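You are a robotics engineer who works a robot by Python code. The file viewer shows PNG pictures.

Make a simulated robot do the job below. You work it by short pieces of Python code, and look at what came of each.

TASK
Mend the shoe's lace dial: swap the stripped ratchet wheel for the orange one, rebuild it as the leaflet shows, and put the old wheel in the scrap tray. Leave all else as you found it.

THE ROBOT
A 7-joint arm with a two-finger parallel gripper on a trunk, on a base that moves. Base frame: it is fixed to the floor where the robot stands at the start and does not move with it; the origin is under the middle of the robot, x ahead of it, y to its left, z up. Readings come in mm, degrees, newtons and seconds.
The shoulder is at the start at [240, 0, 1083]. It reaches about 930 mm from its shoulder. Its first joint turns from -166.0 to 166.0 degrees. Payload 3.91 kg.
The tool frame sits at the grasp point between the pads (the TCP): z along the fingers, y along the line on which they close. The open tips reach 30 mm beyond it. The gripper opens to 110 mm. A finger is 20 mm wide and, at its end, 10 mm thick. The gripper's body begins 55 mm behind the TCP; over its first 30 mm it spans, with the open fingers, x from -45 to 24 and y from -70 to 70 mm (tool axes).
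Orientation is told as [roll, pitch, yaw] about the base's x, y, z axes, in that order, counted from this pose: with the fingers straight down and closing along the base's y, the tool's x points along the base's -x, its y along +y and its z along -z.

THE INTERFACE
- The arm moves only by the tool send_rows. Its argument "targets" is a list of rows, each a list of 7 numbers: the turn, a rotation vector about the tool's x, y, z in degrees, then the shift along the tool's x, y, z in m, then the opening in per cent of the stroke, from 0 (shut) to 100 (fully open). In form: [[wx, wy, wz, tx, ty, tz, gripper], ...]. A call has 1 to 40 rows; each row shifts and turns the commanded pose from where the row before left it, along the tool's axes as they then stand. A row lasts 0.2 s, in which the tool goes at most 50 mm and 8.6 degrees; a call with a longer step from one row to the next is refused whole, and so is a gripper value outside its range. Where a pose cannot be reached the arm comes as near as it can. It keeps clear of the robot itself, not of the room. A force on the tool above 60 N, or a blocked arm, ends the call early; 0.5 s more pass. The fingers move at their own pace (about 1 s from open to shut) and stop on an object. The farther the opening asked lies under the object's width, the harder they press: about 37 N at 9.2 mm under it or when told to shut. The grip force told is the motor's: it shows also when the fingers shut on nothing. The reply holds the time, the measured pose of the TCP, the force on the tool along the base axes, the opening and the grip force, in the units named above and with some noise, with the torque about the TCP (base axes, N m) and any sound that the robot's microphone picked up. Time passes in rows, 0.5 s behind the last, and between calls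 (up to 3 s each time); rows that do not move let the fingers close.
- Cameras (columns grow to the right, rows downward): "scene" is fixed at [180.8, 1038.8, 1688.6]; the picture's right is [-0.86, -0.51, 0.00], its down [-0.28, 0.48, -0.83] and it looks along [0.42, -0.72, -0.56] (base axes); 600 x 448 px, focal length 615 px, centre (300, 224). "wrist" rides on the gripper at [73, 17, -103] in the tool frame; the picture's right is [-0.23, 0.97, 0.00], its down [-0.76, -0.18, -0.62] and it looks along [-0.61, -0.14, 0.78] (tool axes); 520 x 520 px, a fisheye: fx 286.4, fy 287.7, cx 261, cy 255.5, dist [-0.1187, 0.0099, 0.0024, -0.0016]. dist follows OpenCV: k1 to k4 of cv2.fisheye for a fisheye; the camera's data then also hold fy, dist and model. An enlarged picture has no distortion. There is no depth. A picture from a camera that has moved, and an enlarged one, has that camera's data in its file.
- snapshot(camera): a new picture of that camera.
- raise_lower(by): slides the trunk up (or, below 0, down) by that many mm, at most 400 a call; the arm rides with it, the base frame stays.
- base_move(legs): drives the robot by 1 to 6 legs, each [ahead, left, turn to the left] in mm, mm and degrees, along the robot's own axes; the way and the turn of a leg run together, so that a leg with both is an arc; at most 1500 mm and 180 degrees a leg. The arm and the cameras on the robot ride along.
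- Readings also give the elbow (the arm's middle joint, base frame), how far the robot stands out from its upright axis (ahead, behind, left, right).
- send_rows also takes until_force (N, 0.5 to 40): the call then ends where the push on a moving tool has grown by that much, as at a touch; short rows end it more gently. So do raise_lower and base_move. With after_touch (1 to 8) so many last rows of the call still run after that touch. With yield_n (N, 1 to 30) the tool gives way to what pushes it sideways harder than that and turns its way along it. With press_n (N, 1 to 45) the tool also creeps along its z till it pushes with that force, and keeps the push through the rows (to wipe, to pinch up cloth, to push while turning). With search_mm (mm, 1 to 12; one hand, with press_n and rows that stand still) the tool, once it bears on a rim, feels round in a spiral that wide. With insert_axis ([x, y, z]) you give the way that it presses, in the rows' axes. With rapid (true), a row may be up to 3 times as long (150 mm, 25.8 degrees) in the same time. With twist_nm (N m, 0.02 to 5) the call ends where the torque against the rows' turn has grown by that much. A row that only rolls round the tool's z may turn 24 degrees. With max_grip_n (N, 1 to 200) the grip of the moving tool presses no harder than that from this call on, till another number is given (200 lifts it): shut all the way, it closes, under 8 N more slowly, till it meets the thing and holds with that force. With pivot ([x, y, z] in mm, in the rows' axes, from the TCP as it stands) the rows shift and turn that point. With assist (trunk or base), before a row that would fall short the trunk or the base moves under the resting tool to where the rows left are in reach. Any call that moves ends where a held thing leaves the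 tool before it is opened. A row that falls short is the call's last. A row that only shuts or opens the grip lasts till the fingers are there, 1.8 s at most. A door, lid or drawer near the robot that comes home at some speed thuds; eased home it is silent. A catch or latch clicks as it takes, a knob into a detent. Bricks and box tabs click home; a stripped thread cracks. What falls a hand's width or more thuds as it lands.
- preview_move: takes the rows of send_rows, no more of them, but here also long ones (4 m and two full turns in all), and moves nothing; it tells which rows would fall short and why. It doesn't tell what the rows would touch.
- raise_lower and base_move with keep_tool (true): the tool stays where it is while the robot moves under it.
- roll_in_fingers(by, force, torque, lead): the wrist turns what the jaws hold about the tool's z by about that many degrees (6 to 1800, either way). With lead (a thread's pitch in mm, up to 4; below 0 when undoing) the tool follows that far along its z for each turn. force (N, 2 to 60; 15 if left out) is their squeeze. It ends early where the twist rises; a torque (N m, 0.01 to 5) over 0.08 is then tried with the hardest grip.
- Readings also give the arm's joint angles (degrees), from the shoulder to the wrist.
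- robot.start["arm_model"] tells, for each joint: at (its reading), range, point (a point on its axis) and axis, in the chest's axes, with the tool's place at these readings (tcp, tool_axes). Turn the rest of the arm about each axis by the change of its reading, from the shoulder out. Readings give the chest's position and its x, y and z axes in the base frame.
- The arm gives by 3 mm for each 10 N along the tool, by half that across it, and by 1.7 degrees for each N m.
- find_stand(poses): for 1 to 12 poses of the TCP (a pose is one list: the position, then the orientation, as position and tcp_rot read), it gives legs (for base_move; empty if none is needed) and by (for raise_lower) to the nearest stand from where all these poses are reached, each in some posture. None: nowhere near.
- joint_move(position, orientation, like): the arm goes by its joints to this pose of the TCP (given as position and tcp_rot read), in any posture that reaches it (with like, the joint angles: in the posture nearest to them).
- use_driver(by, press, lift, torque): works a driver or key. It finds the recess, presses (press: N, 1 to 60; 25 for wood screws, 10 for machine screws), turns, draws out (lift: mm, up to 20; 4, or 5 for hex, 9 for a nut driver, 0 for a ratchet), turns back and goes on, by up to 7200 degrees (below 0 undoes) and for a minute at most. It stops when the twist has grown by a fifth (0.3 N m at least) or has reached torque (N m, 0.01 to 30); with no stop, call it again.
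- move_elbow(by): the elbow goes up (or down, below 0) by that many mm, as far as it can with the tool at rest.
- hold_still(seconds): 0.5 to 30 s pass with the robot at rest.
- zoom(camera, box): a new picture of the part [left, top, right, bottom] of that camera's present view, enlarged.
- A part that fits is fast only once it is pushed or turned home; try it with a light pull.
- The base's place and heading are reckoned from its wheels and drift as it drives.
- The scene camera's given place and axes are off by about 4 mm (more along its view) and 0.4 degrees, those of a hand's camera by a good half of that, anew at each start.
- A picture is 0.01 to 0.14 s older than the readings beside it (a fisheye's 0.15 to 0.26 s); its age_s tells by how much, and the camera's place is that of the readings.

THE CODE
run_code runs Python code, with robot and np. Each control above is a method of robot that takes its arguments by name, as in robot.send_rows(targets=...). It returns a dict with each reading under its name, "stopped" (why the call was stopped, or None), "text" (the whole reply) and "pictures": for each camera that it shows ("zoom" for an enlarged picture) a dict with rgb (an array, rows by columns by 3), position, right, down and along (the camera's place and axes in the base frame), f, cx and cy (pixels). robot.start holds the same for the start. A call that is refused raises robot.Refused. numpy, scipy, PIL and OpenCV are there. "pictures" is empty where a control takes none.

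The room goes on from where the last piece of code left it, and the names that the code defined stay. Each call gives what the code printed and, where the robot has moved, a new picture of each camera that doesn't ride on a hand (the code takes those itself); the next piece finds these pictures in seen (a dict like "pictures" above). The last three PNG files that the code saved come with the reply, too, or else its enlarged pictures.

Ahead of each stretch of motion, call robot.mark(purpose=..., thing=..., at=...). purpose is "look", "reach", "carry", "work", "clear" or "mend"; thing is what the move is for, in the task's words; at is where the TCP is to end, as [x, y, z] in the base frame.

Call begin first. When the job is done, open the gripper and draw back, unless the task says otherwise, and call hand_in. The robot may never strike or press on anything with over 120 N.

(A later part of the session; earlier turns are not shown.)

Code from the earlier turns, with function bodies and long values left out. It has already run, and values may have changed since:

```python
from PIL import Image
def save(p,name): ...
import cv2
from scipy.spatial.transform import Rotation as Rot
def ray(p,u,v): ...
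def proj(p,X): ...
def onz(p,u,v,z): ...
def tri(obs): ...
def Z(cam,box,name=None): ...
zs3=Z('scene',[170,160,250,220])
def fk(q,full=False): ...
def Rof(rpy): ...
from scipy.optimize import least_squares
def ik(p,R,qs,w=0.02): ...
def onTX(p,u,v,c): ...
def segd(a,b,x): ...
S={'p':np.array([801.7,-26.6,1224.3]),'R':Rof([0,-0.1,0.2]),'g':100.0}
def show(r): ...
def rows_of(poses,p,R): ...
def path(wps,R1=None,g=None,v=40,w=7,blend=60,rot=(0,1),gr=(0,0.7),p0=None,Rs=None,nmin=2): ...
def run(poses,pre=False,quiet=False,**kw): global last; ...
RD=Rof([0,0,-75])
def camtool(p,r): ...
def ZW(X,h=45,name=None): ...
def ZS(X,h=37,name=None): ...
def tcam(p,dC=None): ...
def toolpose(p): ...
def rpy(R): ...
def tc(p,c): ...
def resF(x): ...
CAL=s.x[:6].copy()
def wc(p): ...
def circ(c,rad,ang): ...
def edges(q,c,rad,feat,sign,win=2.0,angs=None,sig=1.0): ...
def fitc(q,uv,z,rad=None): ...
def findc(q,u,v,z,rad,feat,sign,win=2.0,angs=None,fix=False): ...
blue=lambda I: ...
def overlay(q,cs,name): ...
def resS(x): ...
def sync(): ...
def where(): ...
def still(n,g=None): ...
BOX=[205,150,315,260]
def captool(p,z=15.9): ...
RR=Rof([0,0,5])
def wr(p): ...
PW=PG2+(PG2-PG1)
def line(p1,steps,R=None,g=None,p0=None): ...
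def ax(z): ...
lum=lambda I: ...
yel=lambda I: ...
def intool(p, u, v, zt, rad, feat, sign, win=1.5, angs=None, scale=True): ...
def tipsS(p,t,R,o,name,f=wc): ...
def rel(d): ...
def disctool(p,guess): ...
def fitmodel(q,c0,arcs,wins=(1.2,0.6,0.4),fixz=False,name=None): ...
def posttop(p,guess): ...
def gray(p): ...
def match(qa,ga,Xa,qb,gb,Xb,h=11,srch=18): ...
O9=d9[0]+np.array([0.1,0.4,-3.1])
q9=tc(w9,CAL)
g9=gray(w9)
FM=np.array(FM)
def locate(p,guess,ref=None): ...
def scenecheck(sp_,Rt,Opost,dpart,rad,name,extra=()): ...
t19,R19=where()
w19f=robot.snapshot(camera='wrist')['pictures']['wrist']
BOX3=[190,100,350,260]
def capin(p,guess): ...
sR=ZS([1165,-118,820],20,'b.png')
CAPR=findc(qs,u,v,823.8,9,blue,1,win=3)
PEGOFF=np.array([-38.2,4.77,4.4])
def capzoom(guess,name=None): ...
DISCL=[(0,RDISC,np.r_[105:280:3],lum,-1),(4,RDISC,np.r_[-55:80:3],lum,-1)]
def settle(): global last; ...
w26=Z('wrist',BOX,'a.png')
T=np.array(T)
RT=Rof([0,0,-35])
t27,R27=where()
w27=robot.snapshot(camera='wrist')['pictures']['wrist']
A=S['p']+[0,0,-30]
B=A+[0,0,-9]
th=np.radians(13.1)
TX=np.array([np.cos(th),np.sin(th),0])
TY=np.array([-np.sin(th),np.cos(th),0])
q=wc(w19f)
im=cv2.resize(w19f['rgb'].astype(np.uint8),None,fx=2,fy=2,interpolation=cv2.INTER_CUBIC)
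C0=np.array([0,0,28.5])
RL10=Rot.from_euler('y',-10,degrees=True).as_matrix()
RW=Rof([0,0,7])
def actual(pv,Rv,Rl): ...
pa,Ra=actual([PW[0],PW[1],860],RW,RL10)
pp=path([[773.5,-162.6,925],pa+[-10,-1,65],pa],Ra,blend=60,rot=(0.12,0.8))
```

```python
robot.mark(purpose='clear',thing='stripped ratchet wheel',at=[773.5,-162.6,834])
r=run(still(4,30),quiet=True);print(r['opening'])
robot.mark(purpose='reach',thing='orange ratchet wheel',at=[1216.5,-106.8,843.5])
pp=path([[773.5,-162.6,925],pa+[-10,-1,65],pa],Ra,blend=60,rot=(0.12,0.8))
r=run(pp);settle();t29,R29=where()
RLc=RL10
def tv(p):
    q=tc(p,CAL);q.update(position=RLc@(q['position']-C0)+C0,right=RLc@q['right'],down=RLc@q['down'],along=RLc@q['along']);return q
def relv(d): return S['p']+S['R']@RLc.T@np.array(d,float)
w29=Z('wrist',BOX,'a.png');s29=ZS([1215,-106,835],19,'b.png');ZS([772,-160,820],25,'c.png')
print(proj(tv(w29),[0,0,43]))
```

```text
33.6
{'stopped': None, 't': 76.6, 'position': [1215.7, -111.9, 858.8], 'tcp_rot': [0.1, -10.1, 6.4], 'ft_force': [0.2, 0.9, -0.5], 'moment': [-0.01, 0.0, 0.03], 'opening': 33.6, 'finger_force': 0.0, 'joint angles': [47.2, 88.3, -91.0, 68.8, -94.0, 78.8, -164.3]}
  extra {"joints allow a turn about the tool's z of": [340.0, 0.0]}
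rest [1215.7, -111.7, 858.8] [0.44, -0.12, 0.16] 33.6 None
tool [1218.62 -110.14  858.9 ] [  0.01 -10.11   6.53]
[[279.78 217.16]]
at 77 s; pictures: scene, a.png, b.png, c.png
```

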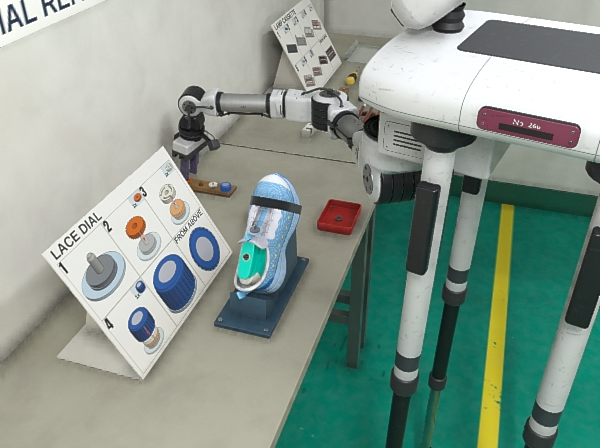

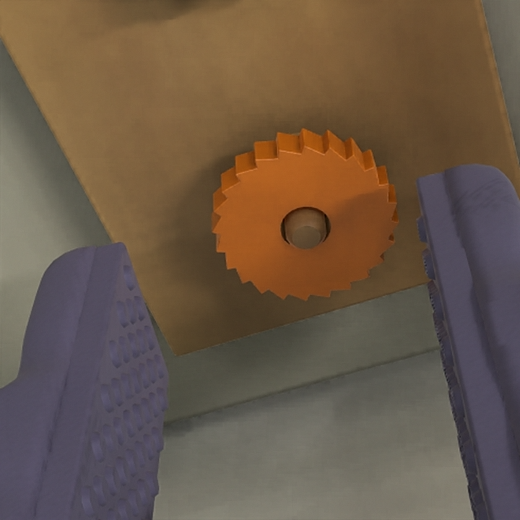

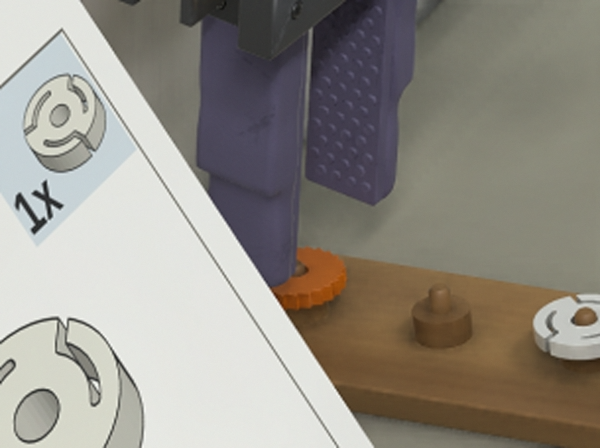

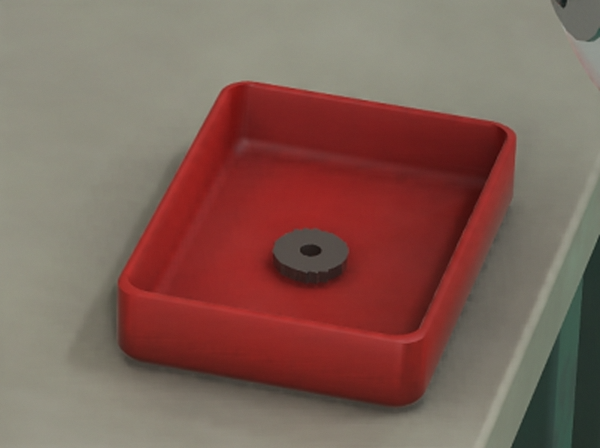

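```python
def tipfit(q,pts,z):
    return fitc(q,np.array(pts,float),z)
print('old',tipfit(tc(w26,CAL),[(253,376),(276,378),(301,377),(324,368),(264,209),(292,205),(316,211)],26.8))
qv=tv(w29)
pts=[(212,230),(216,251),(227,269),(242,283),(261,294),(283,300),(306,301),(329,296),(350,289),(278,149),(302,145),(326,148),(255,158),(236,173),(221,190),(213,210),(350,155),(368,167),(383,183)]
c,rad,e=tipfit(qv,pts,42);print('new',c,rad,e)
h=findc(qv,305,228,42,3.25,lambda I:(I[...,0]-I[...,2]),1,win=0.7);print(h)
qs=wr(s29);WS=onz(wr(sR),99.5,190,816.9);print(WS)
Rv=R29@RLc.T
for z in (40,41,42,43,44):
    cz=qv['position']+(h[0]-qv['position'])*(z-qv['position'][2])/(42-qv['position'][2]);tvv=WS-Rv@cz
    print(z,cz,proj(qs,[tvv+Rv@(RLc@(np.array([sx*9.8,-17.8,30])-C0)+C0) for sx in (1,-1)]).ravel())
```

```text
old (array([ 0.21, -0.89, 26.8 ]), np.float64(11.796977256801428), 0.02744448066518501)
new [-1.65  2.72 42.  ] 11.967571223784464 0.12105802670575194
(array([-1.68,  2.93, 42.  ]), np.float64(3.2615570342648557), 0.02736664595649918)
[1223.74 -107.37  816.9 ]
40 [-0.22  3.11 40.  ] [372.51 209.6  302.82 181.27]
41 [-0.95  3.02 41.  ] [374.52 206.75 304.79 178.42]
42 [-1.68  2.93 42.  ] [376.54 203.89 306.77 175.56]
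43 [-2.41  2.84 43.  ] [378.55 201.04 308.74 172.69]
44 [-3.14  2.75 44.  ] [380.57 198.18 310.72 169.83]
at 77 s; pictures: none, as the robot has not moved
```

```python
A=relv([-1.0,3.0,7]);B=relv([-1.0,3.0,14.6])
r=run(path([A,B],v=6,blend=3));settle();t30,R30=where()
w30=Z('wrist',BOX,'a.png');s30=ZS([1215,-106,835],19)
org=lambda I:(I[...,0]-I[...,2])
def holev(p,guess,feat=org,sign=1):
    q=tv(p);u,v=proj(q,guess)[0];return findc(q,u,v,guess[2],3.25,feat,sign,win=1.2)
h=holev(w30,[0,0,26.6]);print(h)
def tipsV(p,f,tvv,Rv,o,name):
    tipsS(p,tvv+Rv@(C0-RLc@C0),Rv@RLc,o,name,f)
Rv=R30@RLc.T;tipsV(s30,wr,WS-Rv@h[0],Rv,33.6,'b.png');overlay(tv(w30),[(h[0],3.25),(h[0],11.87)],'a.png')
```

```text
{'stopped': None, 't': 78.1, 'position': [1216.8, -107.2, 844.2], 'tcp_rot': [0.1, -10.0, 6.4], 'ft_force': [0.1, -0.1, -0.6], 'moment': [0.03, 0.0, 0.0], 'opening': 33.6, 'finger_force': 0.1, 'joint angles': [46.8, 87.2, -91.8, 68.8, -94.8, 77.7, -163.7]}
  extra {"joints allow a turn about the tool's z of": [340.0, 0.0]}
rest [1216.8, -107.3, 844.5] [0.34, 0.2, 0.39] 33.6 None
tool [1217.04 -104.93  843.73] [  0.02 -10.     6.42]
(array([-0.39, -1.67, 26.6 ]), np.float64(3.248575473222217), 0.03207143645401711)
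at 79 s; pictures: scene, b.png, a.png
```

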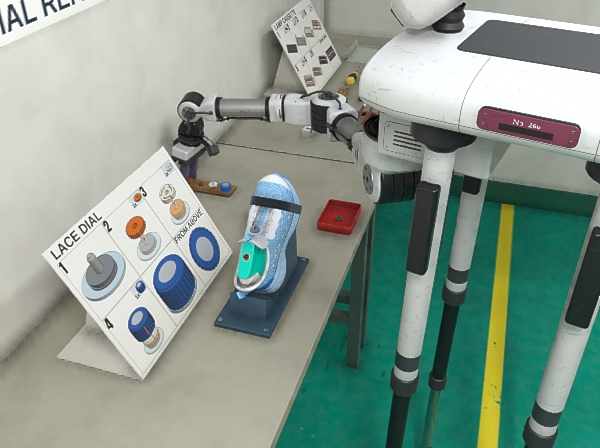

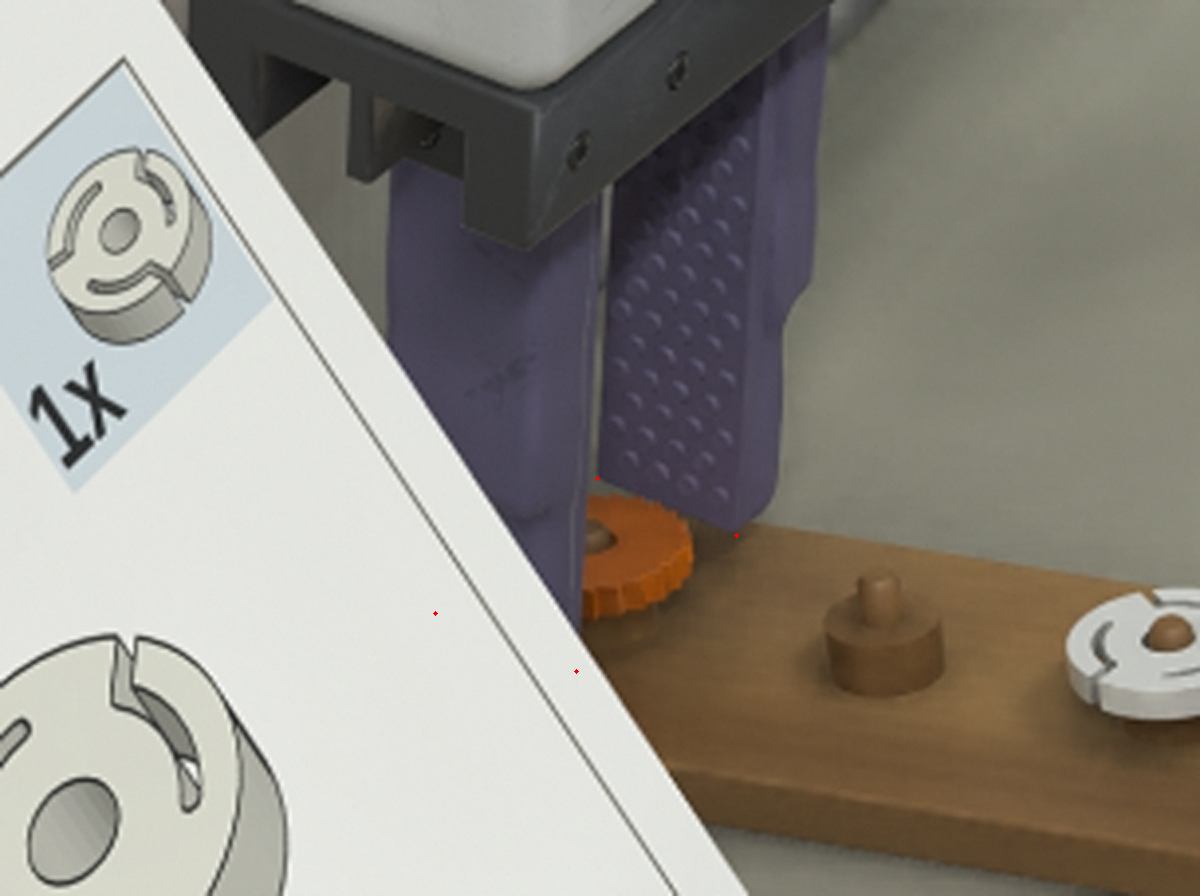

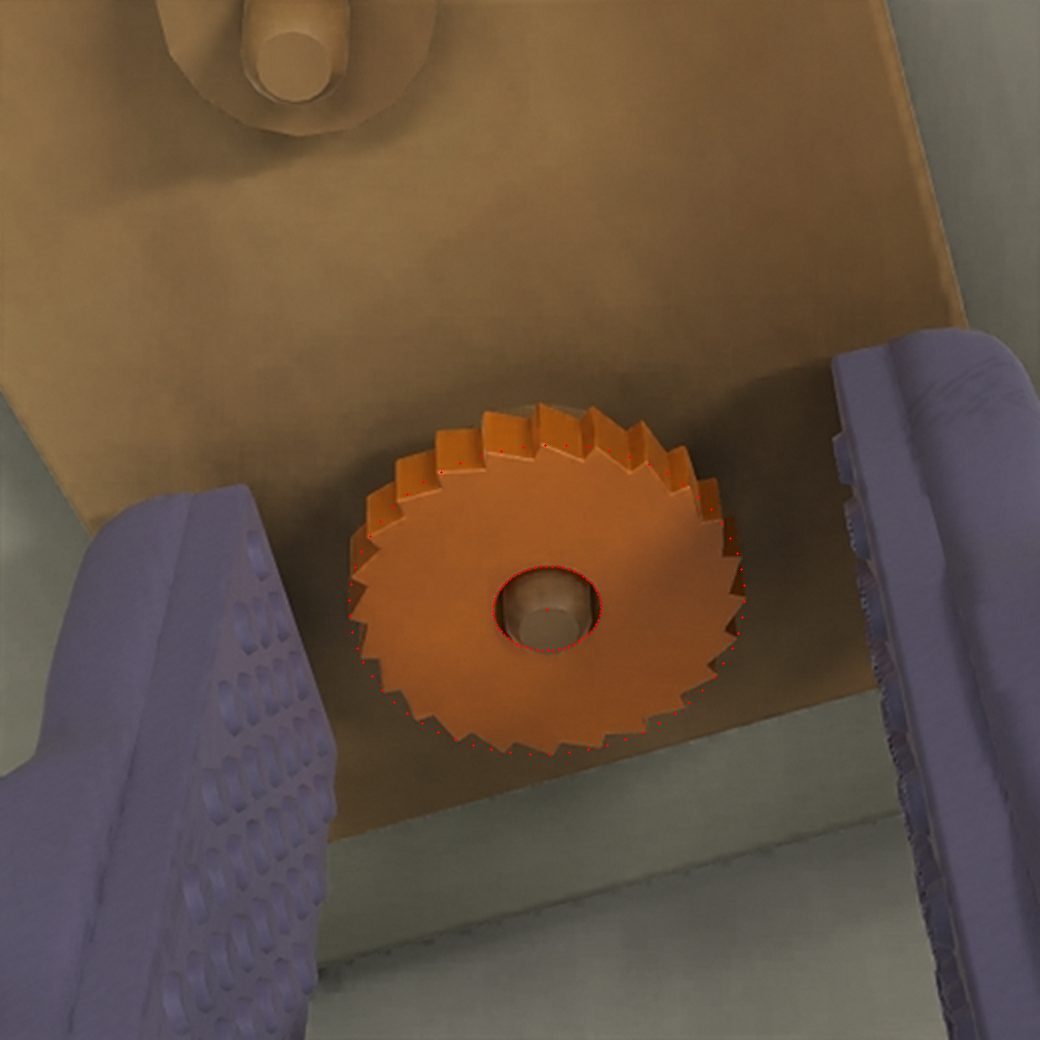

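```python
A=relv([-0.2,-1.5,0])
r=run([(A,S['R'],26)]*3,quiet=True);settle()
h=holev(Z('wrist',BOX),[-0.2,-0.2,26.6]);print(h)
A=relv([0,h[0][1] if abs(h[0][1])>0.4 else 0,0])
if abs(h[0][1])<1.5:
    r=run([(A,S['R'],0)]*4,max_grip_n=18)
t31,R31=where();w31=Z('wrist',BOX);s31=ZS([1215,-106,835],19)
h=holev(w31,[-0.2,0,26.6]);print(h)
Rv=R31@RLc.T;tipsV(s31,wr,WS-Rv@h[0],Rv,r['opening'],'b.png');overlay(tv(w31),[(h[0],3.25),(h[0],11.87)],'a.png')
```

```text
rest [1217.8, -107.9, 845.9] [-0.27, 0.15, -0.33] 30.4 None
(array([ 0.34, -0.05, 26.6 ]), np.float64(3.240331377401364), 0.03537784185560744)
{'stopped': None, 't': 81.0, 'position': [1217.8, -107.9, 845.9], 'tcp_rot': [0.1, -10.1, 6.4], 'ft_force': [-1.0, 0.7, 0.5], 'moment': [0.01, -0.01, -0.03], 'opening': 22.3, 'finger_force': 15.6, 'joint angles': [46.8, 87.2, -91.8, 68.5, -94.7, 77.7, -164.1]}
  extra {'mean force': [0.14, -0.17, 0.29], "joints allow a turn about the tool's z of": [340.0, 0.0]}
tool [1218.96 -106.95  844.76] [ -0.02 -10.07   6.44]
(array([ 0.28,  0.05, 26.6 ]), np.float64(3.2386352237352547), 0.025925381537603487)
at 81 s; pictures: scene, b.png, a.png
```

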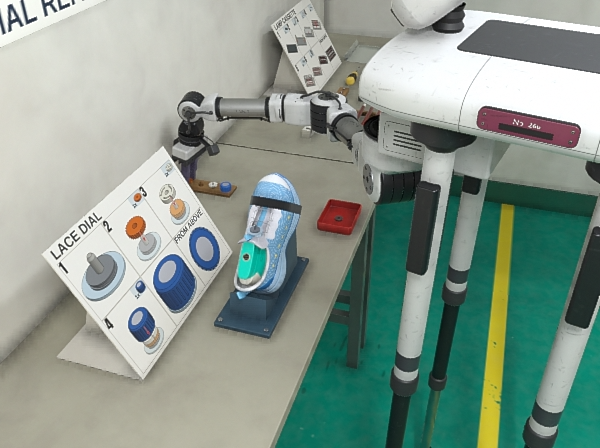

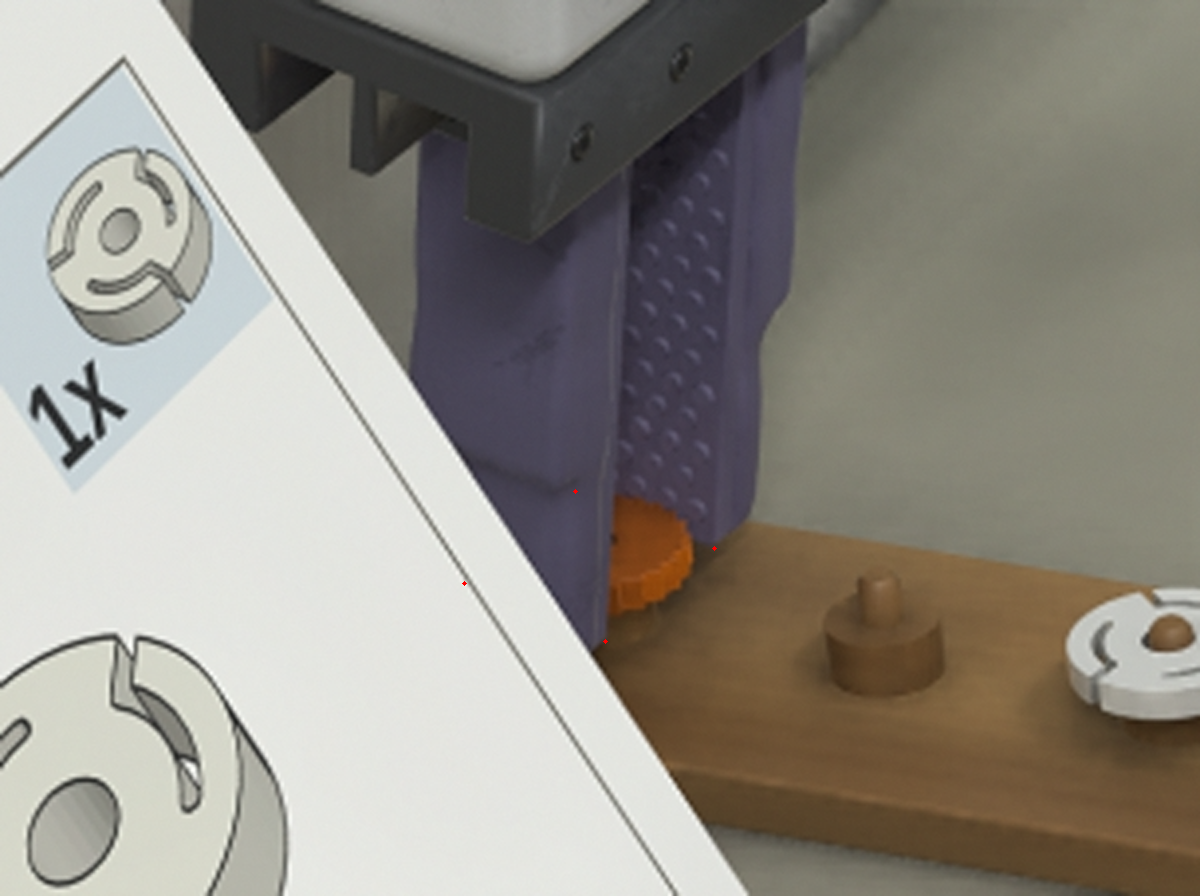

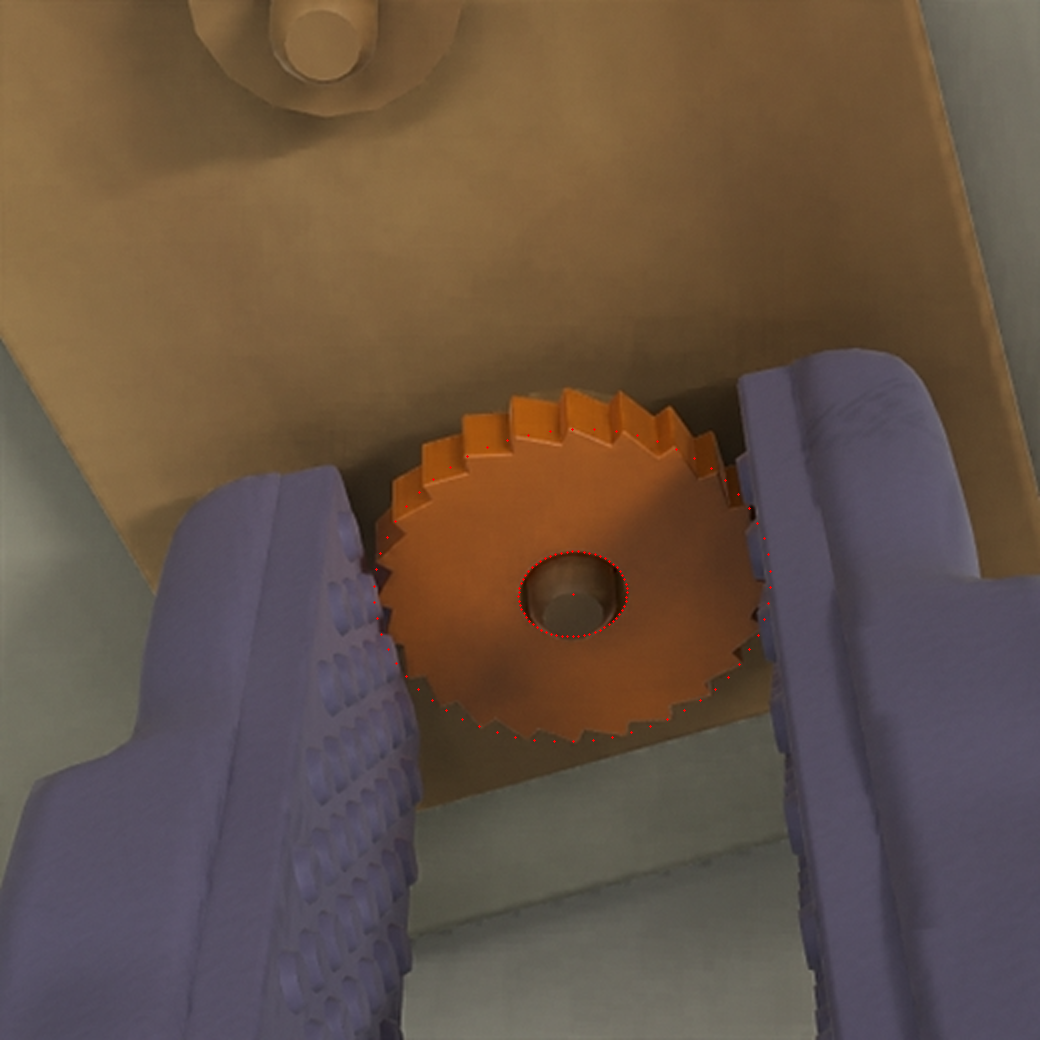

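```python
S['p']=np.array([1218.0,-107.2,844.8]);S['R']=Rof([0,-10.05,6.5])
pd,Rd=actual([774.5,208.5,1041],RD,RL10)
robot.mark(purpose='carry',thing='orange ratchet wheel',at=[float(pd[0]),float(pd[1]),1022])
A=S['p']+[0,0,9]
pp=[(S['p']+[0,0,z],S['R'],0) for z in (1.5,4.5,9)]+path([A+[-3,0,55],[1140,-115,1000],[930,50,1115],[pd[0],pd[1],1115],pd],Rd,blend=90,rot=(0.15,0.85),p0=A)
t=robot.preview_move(targets=rows_of(pp,S['p'],S['R']))['text'];print(len(pp),t)
if t.startswith('every row'):
    r=run(pp);settle();t32,R32=where()
    w32=Z('wrist',BOX,'a.png');s32=ZS([774.6,209.5,1005],19,'b.png');ZS([1165,-118,820],22,'c.png')
    print(holev(w32,[-0.2,0,27.3]))
```

```text
28 every row is in reach
{'stopped': None, 't': 87.1, 'position': [771.9, 210.5, 1041.4], 'tcp_rot': [0.0, -9.9, -74.7], 'ft_force': [-0.9, -0.1, 0.6], 'moment': [0.03, -0.02, 0.0], 'opening': 22.3, 'finger_force': 16.4, 'joint angles': [28.4, 113.2, -67.8, 135.5, -57.5, 97.7, 6.1]}
  extra {"joints allow a turn about the tool's z of": [170.0, -180.0]}
rest [772.0, 210.4, 1041.2] [-0.11, -0.28, -0.08] 22.3 None
tool [ 773.2   211.85 1040.15] [  0.12  -9.78 -74.82]
(array([-0.23, -0.05, 27.3 ]), np.float64(3.2084128144719593), 0.013276901247725847)
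at 88 s; pictures: scene, a.png, b.png, c.png
```

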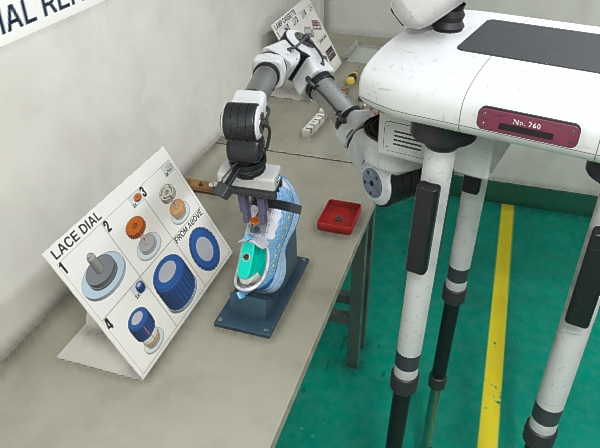

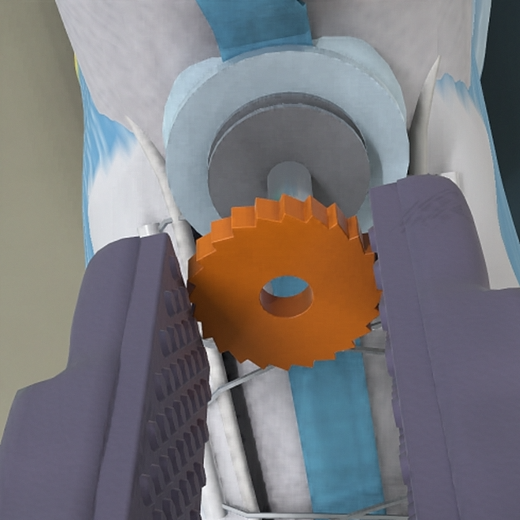

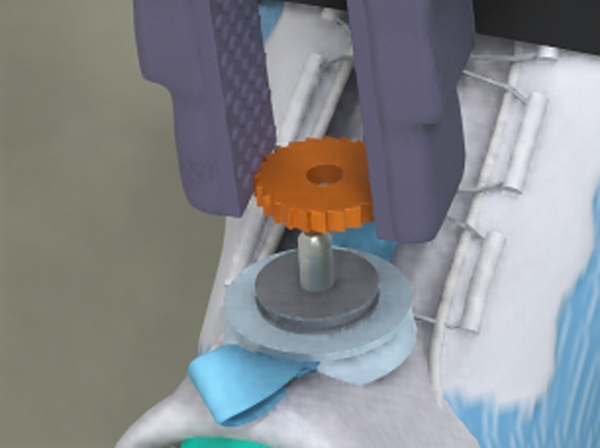

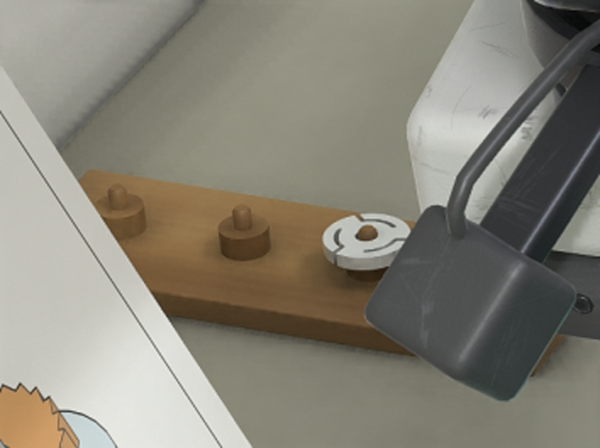

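```python
def locatev(p,guess,ref=None):
    qa,ga,Oa,F=(q9,g9,O9,FM) if ref is None else ref
    q=tv(p);g=gray(p);c=np.array(guess,float)
    for srch in (16,4):
        D=[(Y,match(qa,ga,Y+Oa,q,g,Y+c,srch=srch)) for Y in F];D=[d for d in D if d[1] is not None]
        if len(D)<3: return None
        Ys=np.array([d[0] for d in D]);U=np.array([d[1] for d in D])
        s=least_squares(lambda x:(proj(q,Ys+x)-U).ravel(),c,loss='soft_l1',f_scale=0.5);c=s.x
    return c,len(D),round(float(np.median(np.abs(s.fun))),2)
print(locatev(w32,[1,1.3,38.5]))
L26=locate(w26,[0,-1,34.7]);print(L26)
SPA=np.radians(np.r_[-100:95:2])
qq=tc(w26,CAL);u,v=proj(qq,L26[0]+[0,0,10.8])[0];print('spool26',findc(qq,u,v,L26[0][2]+10.8,10.8,lum,1,win=0.5,angs=np.radians(np.r_[-75:80:2])))
qv=tv(w32);sp=findc(qv,290,179,49.3,10.8,lum,1,win=0.7,angs=SPA);print('spool32',sp)
overlay(qv,[(sp[0],sp[1]),(sp[0],2.9)],'a.png')
qs=wc(s32);hs=findc(qs,324,175,1013,3.25,lum,1,win=1);print(hs,proj(qs,hs[0]))
WH=np.array([-0.23,-0.05,27.3]);Rv=R32@RLc.T;SPOOL=np.array([774.8,208.8,991.33])
for z in (47,48,49,50,51):
    cz=qv['position']+(sp[0]-qv['position'])*(z-qv['position'][2])/(49.3-qv['position'][2])
    print(z,cz-WH,sp[1]*(z-qv['position'][2])/(49.3-qv['position'][2]),proj(qs,SPOOL+Rv@(WH-cz)))
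```

```text
(array([ 0.19,  2.02, 40.23]), 5, 0.82)
(array([-0.96, -0.72, 35.61]), 11, 0.11, array([-0.  , -0.11, -0.22]))
spool26 (array([-1.25, -0.77, 46.41]), np.float64(10.611284750696791), 0.030746627905404722)
spool32 (array([ 1.03,  1.67, 49.3 ]), np.float64(10.615535180430609), 0.0316661932076876)
(array([ 773.19,  207.31, 1013.  ]), np.float64(3.094614009766418), 0.04777650998387761) [[323.87 174.39]]
47 [ 2.81  1.93 19.7 ] 10.440757533522127 [[328.08 178.29]]
48 [ 2.14  1.84 20.7 ] 10.516747814786685 [[326.07 175.37]]
49 [ 1.47  1.75 21.7 ] 10.59273809605124 [[324.04 172.45]]
50 [ 0.79  1.66 22.7 ] 10.668728377315798 [[322.02 169.53]]
51 [ 0.12  1.56 23.7 ] 10.744718658580355 [[319.99 166.6 ]]
at 88 s; pictures: a.png
```

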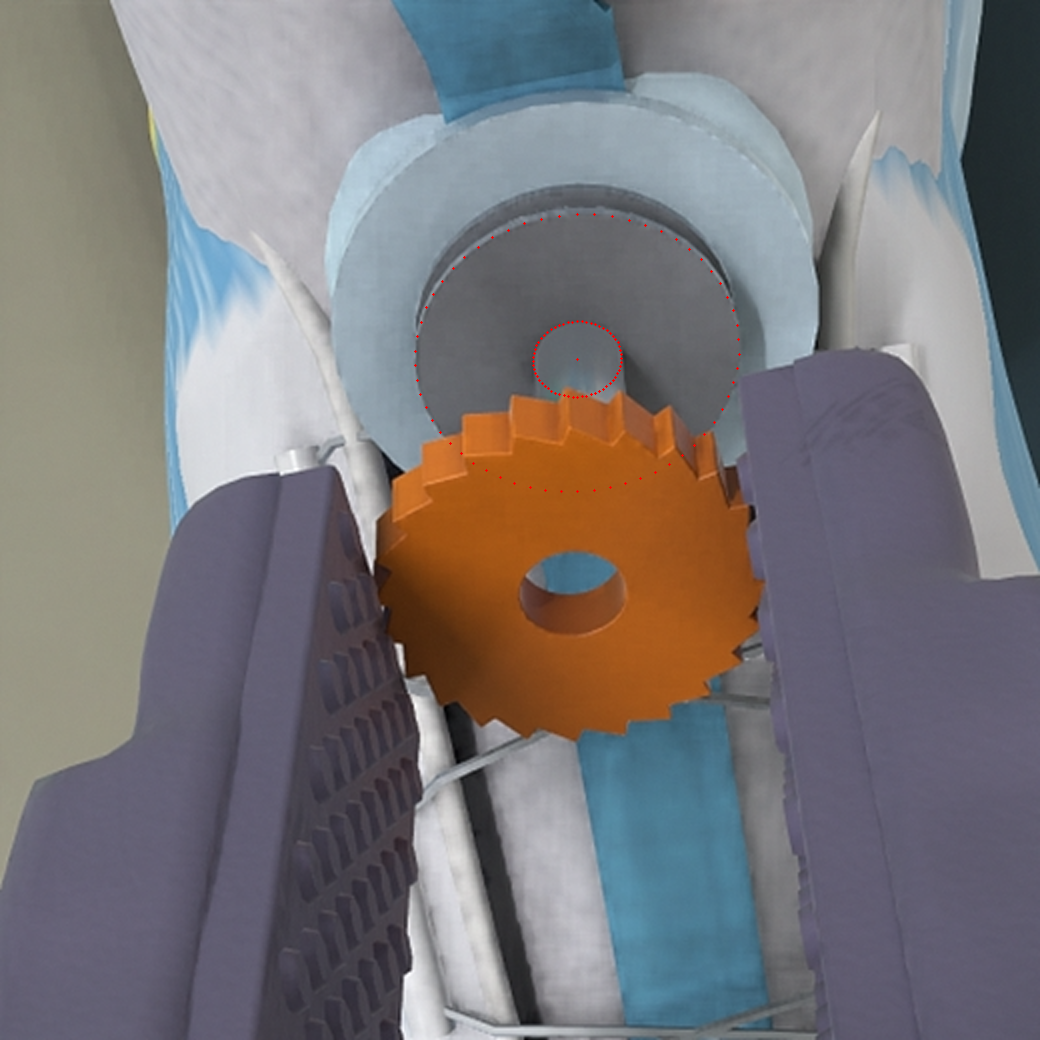

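```python
r=run(line(relv([1.5,1.75,5.3]),3),quiet=True);settle();t33,R33=where()
def wheelcheck(zg,name='a.png'):
    w=Z('wrist',BOX);s=ZS([774.6,209.5,1005],19,'b.png');qv=tv(w);qs=wc(s)
    WHn=holev(w,WH)[0];print('in hand',WHn)
    u,v=proj(qv,[0,0,zg])[0];sp=findc(qv,u,v,zg,10.6,lum,1,win=1.2,angs=np.radians(np.r_[-85:85:2]));print('spool',sp)
    overlay(qv,[(sp[0],sp[1]),(sp[0],2.9)],name)
    X=SPOOL+[0,0,zg-27.3];u,v=proj(qs,X)[0];hs=findc(qs,u,v,X[2],3.25,lum,1,win=1.5);print('seen',proj(qs,hs[0]),hs[1:])
    for z in zg+np.arange(-2,3):
        cz=qv['position']+(sp[0]-qv['position'])*(z-qv['position'][2])/(zg-qv['position'][2])
        print(z,cz-WHn,round(sp[1]*(z-qv['position'][2])/(zg-qv['position'][2]),2),proj(qs,SPOOL+Rv@(WHn-cz)))
    return w,s
w33,s33=wheelcheck(43.5)
```

```text
rest [773.7, 211.7, 1034.3] [-0.13, 0.36, 0.17] 22.3 None
tool [ 772.93  212.67 1033.54] [  0.15  -9.71 -74.76]
in hand [-0.25 -0.04 27.3 ]
spool (array([-0.79,  0.37, 43.5 ]), np.float64(10.639260446318483), 0.027970772911703357)
seen [[315.24 208.15]] (np.float64(3.094688648845336), 0.06450495868556527)
41.5 [ 0.89  0.62 14.2 ] 10.48 [[318.3  210.33]]
42.5 [ 0.18  0.52 15.2 ] 10.56 [[316.11 207.57]]
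43.5 [-0.54  0.41 16.2 ] 10.64 [[313.93 204.81]]
44.5 [-1.25  0.3  17.2 ] 10.72 [[311.74 202.04]]
45.5 [-1.97  0.2  18.2 ] 10.8 [[309.54 199.26]]
at 89 s; pictures: scene, b.png, a.png
```

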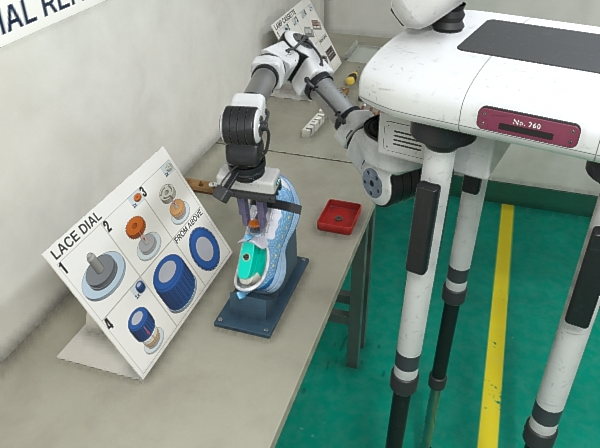

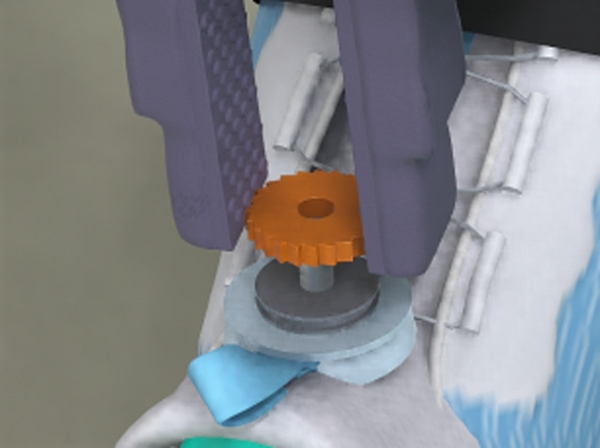

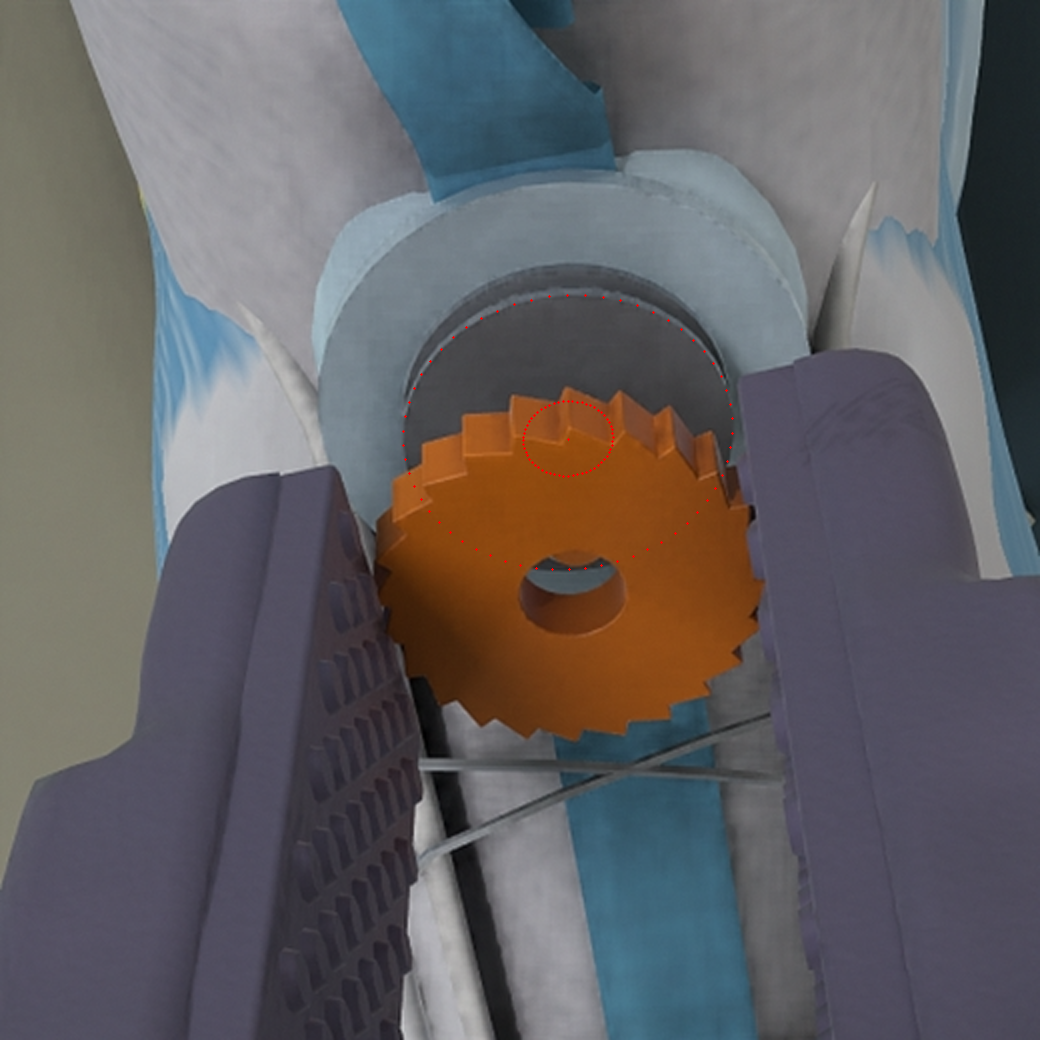

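```python
A=relv([-0.1,0.4,1.2]);B=relv([-0.1,0.4,9.5]);C=relv([-0.1,0.4,13.2])
r=run(line(A,1)+line(B,5,p0=A)+line(C,4,p0=B),until_force=8);settle();t34,R34=where()
w34=Z('wrist',BOX,'a.png');s34=ZS([774.6,209.5,1005],19,'b.png');print(holev(w34,WH),proj(wc(s34),SPOOL+[0,0,4]))
```

```text
{'stopped': None, 't': 91.4, 'position': [774.5, 212.4, 1021.6], 'tcp_rot': [-0.1, -9.9, -74.7], 'ft_force': [-2.6, -1.0, 2.7], 'moment': [-0.06, 0.1, 0.01], 'opening': 22.3, 'finger_force': 15.9, 'joint angles': [27.6, 112.4, -70.8, 136.3, -59.9, 96.1, 6.4]}
  extra {"joints allow a turn about the tool's z of": [170.0, -180.0]}
rest [774.6, 212.4, 1021.6] [-1.74, -1.08, 3.13] 22.3 None
tool [ 774.08  213.85 1022.95] [ -0.05  -9.87 -74.73]
(array([ 0.02, -0.22, 27.3 ]), np.float64(3.485743390011158), 0.12854958146900652) [[315.3  262.67]]
at 92 s; pictures: scene, a.png, b.png
```

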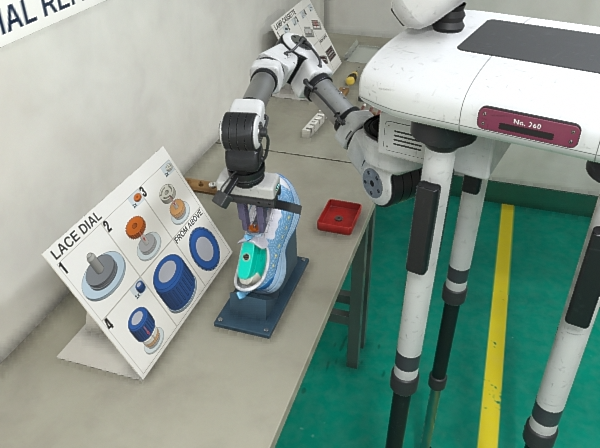

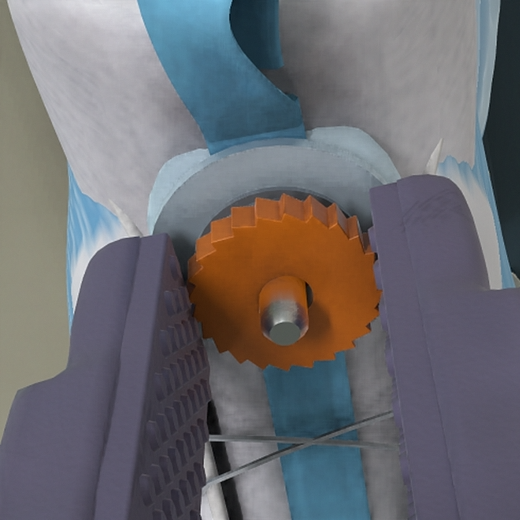

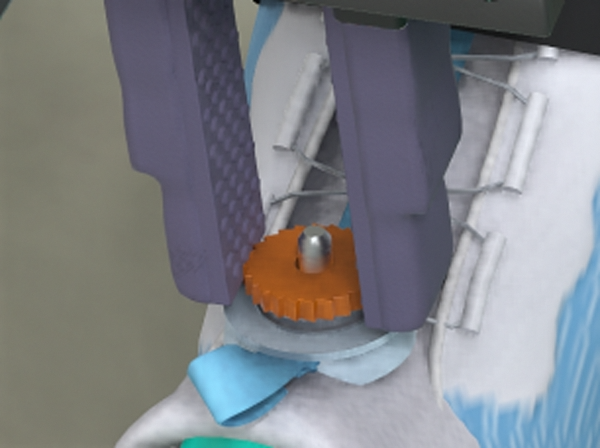

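```python
S['p']=np.array([774.0,213.3,1022.0])
robot.mark(purpose='clear',thing='orange ratchet wheel',at=[774,213.3,1022])
r=run(still(4,29),quiet=True);print(r['opening'])
w35=Z('wrist',BOX)
robot.mark(purpose='reach',thing='white pawl disc',at=[1149.7,-124,844])
pp=path([[774,213.3,1115],[930,50,1115],[1151.5,-123,990],[1151.5,-123,857]],RR,blend=90,rot=(0.1,0.85))
r=run(pp);settle();t36,R36=where();RLc=np.eye(3)
w36=Z('wrist',BOX);s36=ZS([774.6,209.5,997],12,'b.png');s36r=ZS([1150,-122,825],16)
g=R36.T@(np.array([1149.7,-123.8,816.9])-t36);print(g)
d36=fitmodel(tc(w36,CAL),g,DISCL,wins=(2.5,1,0.5,0.4),name='a.png');print(d36)
DISCR=CAPR[0]+R19@(PEGOFF+[0,0,2.2]);tipsS(s36r,DISCR-R36@d36[0],R36,r['opening'],'c.png',wr)
```

```text
31.6
{'stopped': None, 't': 98.8, 'position': [1153.7, -120.9, 855.7], 'tcp_rot': [0.2, 0.1, 5.4], 'ft_force': [-0.2, 0.4, -0.3], 'moment': [-0.01, 0.01, 0.0], 'opening': 31.6, 'finger_force': 0.1, 'joint angles': [52.3, 89.5, -92.6, 77.0, -89.7, 87.4, -160.6]}
  extra {"joints allow a turn about the tool's z of": [330.0, -10.0]}
rest [1153.7, -120.9, 856.2] [0.11, 0.09, 0.39] 31.6 None
tool [1152.94 -120.12  856.13] [0.25 0.16 5.34]
[ 3.46 -3.53 39.22]
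(array([ 3.74, -3.2 , 39.37]), 0.017)
at 99 s; pictures: scene, b.png, a.png, c.png
```

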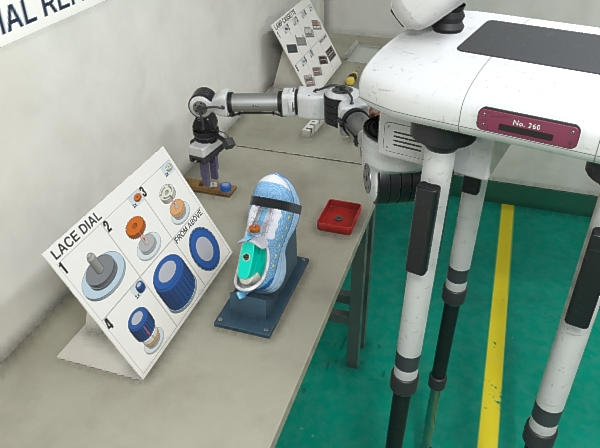

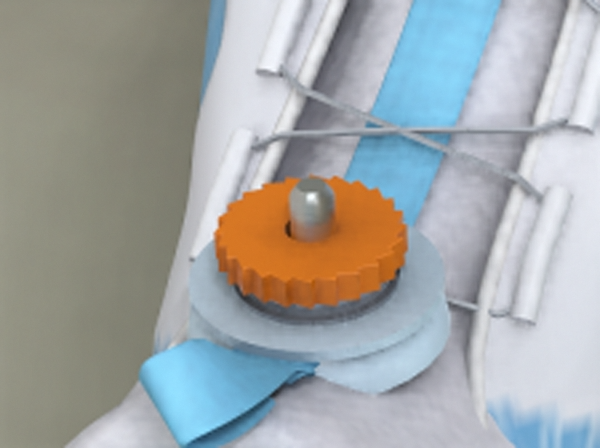

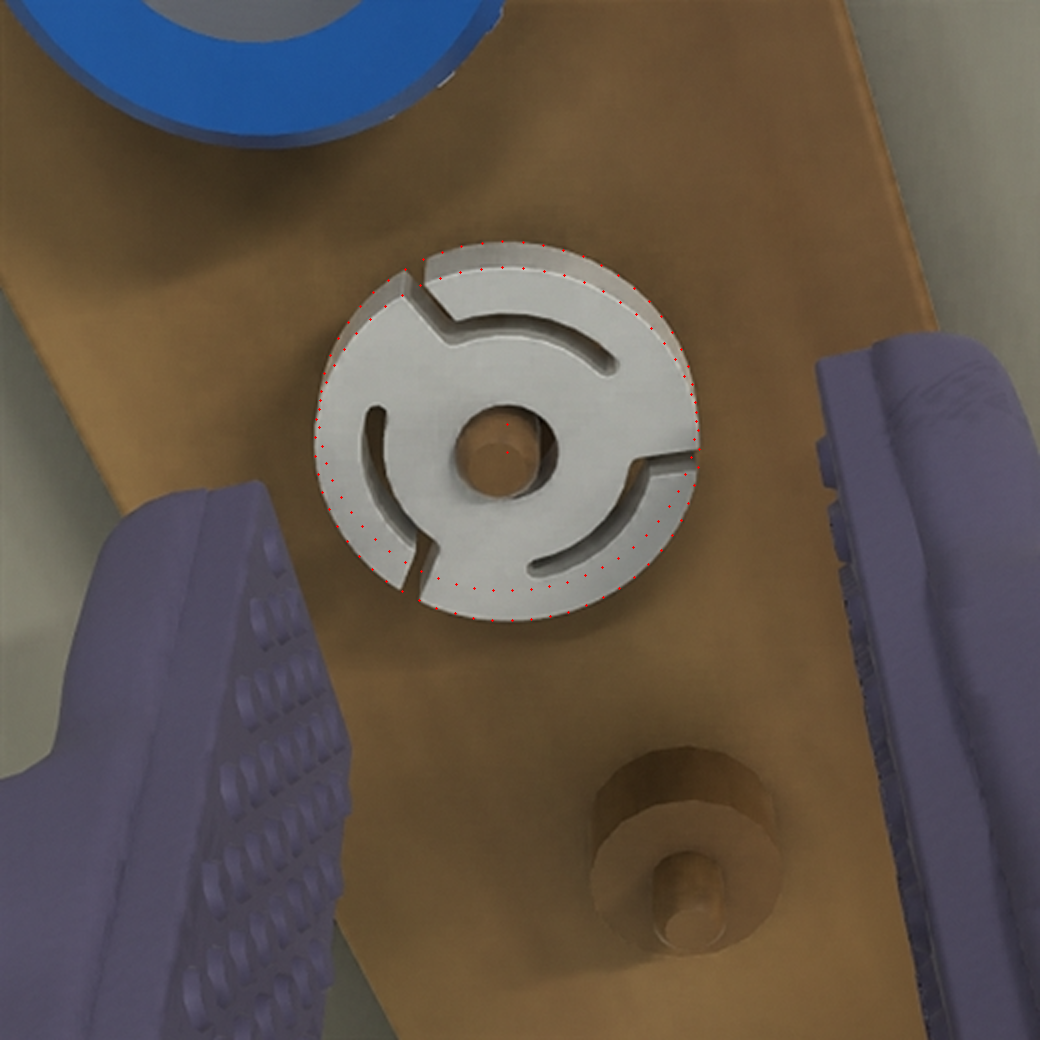

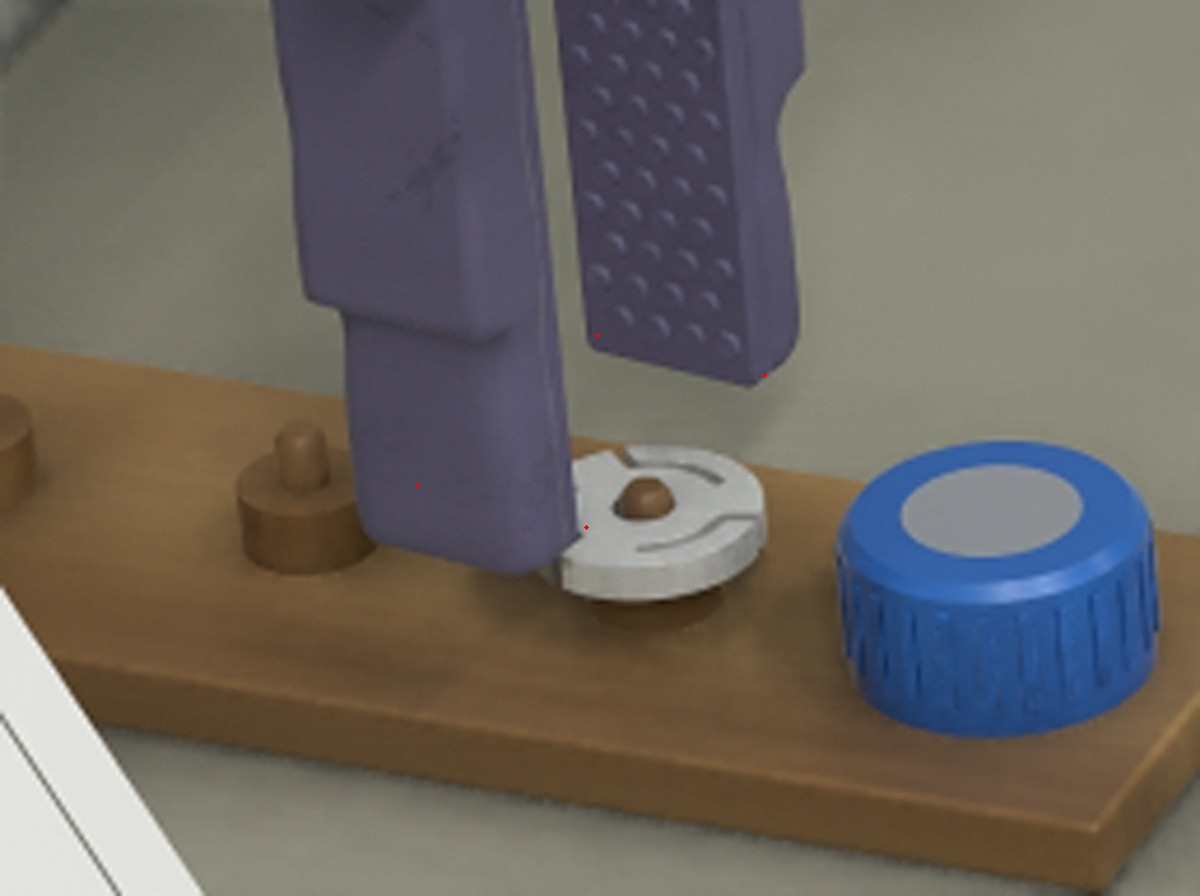

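```python
A=rel([3.7,-3.3,5.5]);B=rel([3.7,-3.3,11.8])
r=run(path([A,B],v=5,blend=3),quiet=True);settle();t37,R37=where()
w37=Z('wrist',BOX);d37=fitmodel(tc(w37,CAL),[0,0,27.5],DISCL,wins=(2.5,1,0.5,0.4),name='a.png');print(d37)
s37r=ZS([1150,-122,825],16);tipsS(s37r,DISCR-R37@d37[0],R37,r['opening'],'c.png',wr)
```

```text
rest [1148.3, -124.8, 845.9] [-0.36, -0.13, 0.02] 31.6 None
tool [1149.19 -122.99  844.03] [0.22 0.08 5.39]
(array([-0.59, -0.09, 28.58]), 0.013)
at 101 s; pictures: scene, a.png, c.png
```

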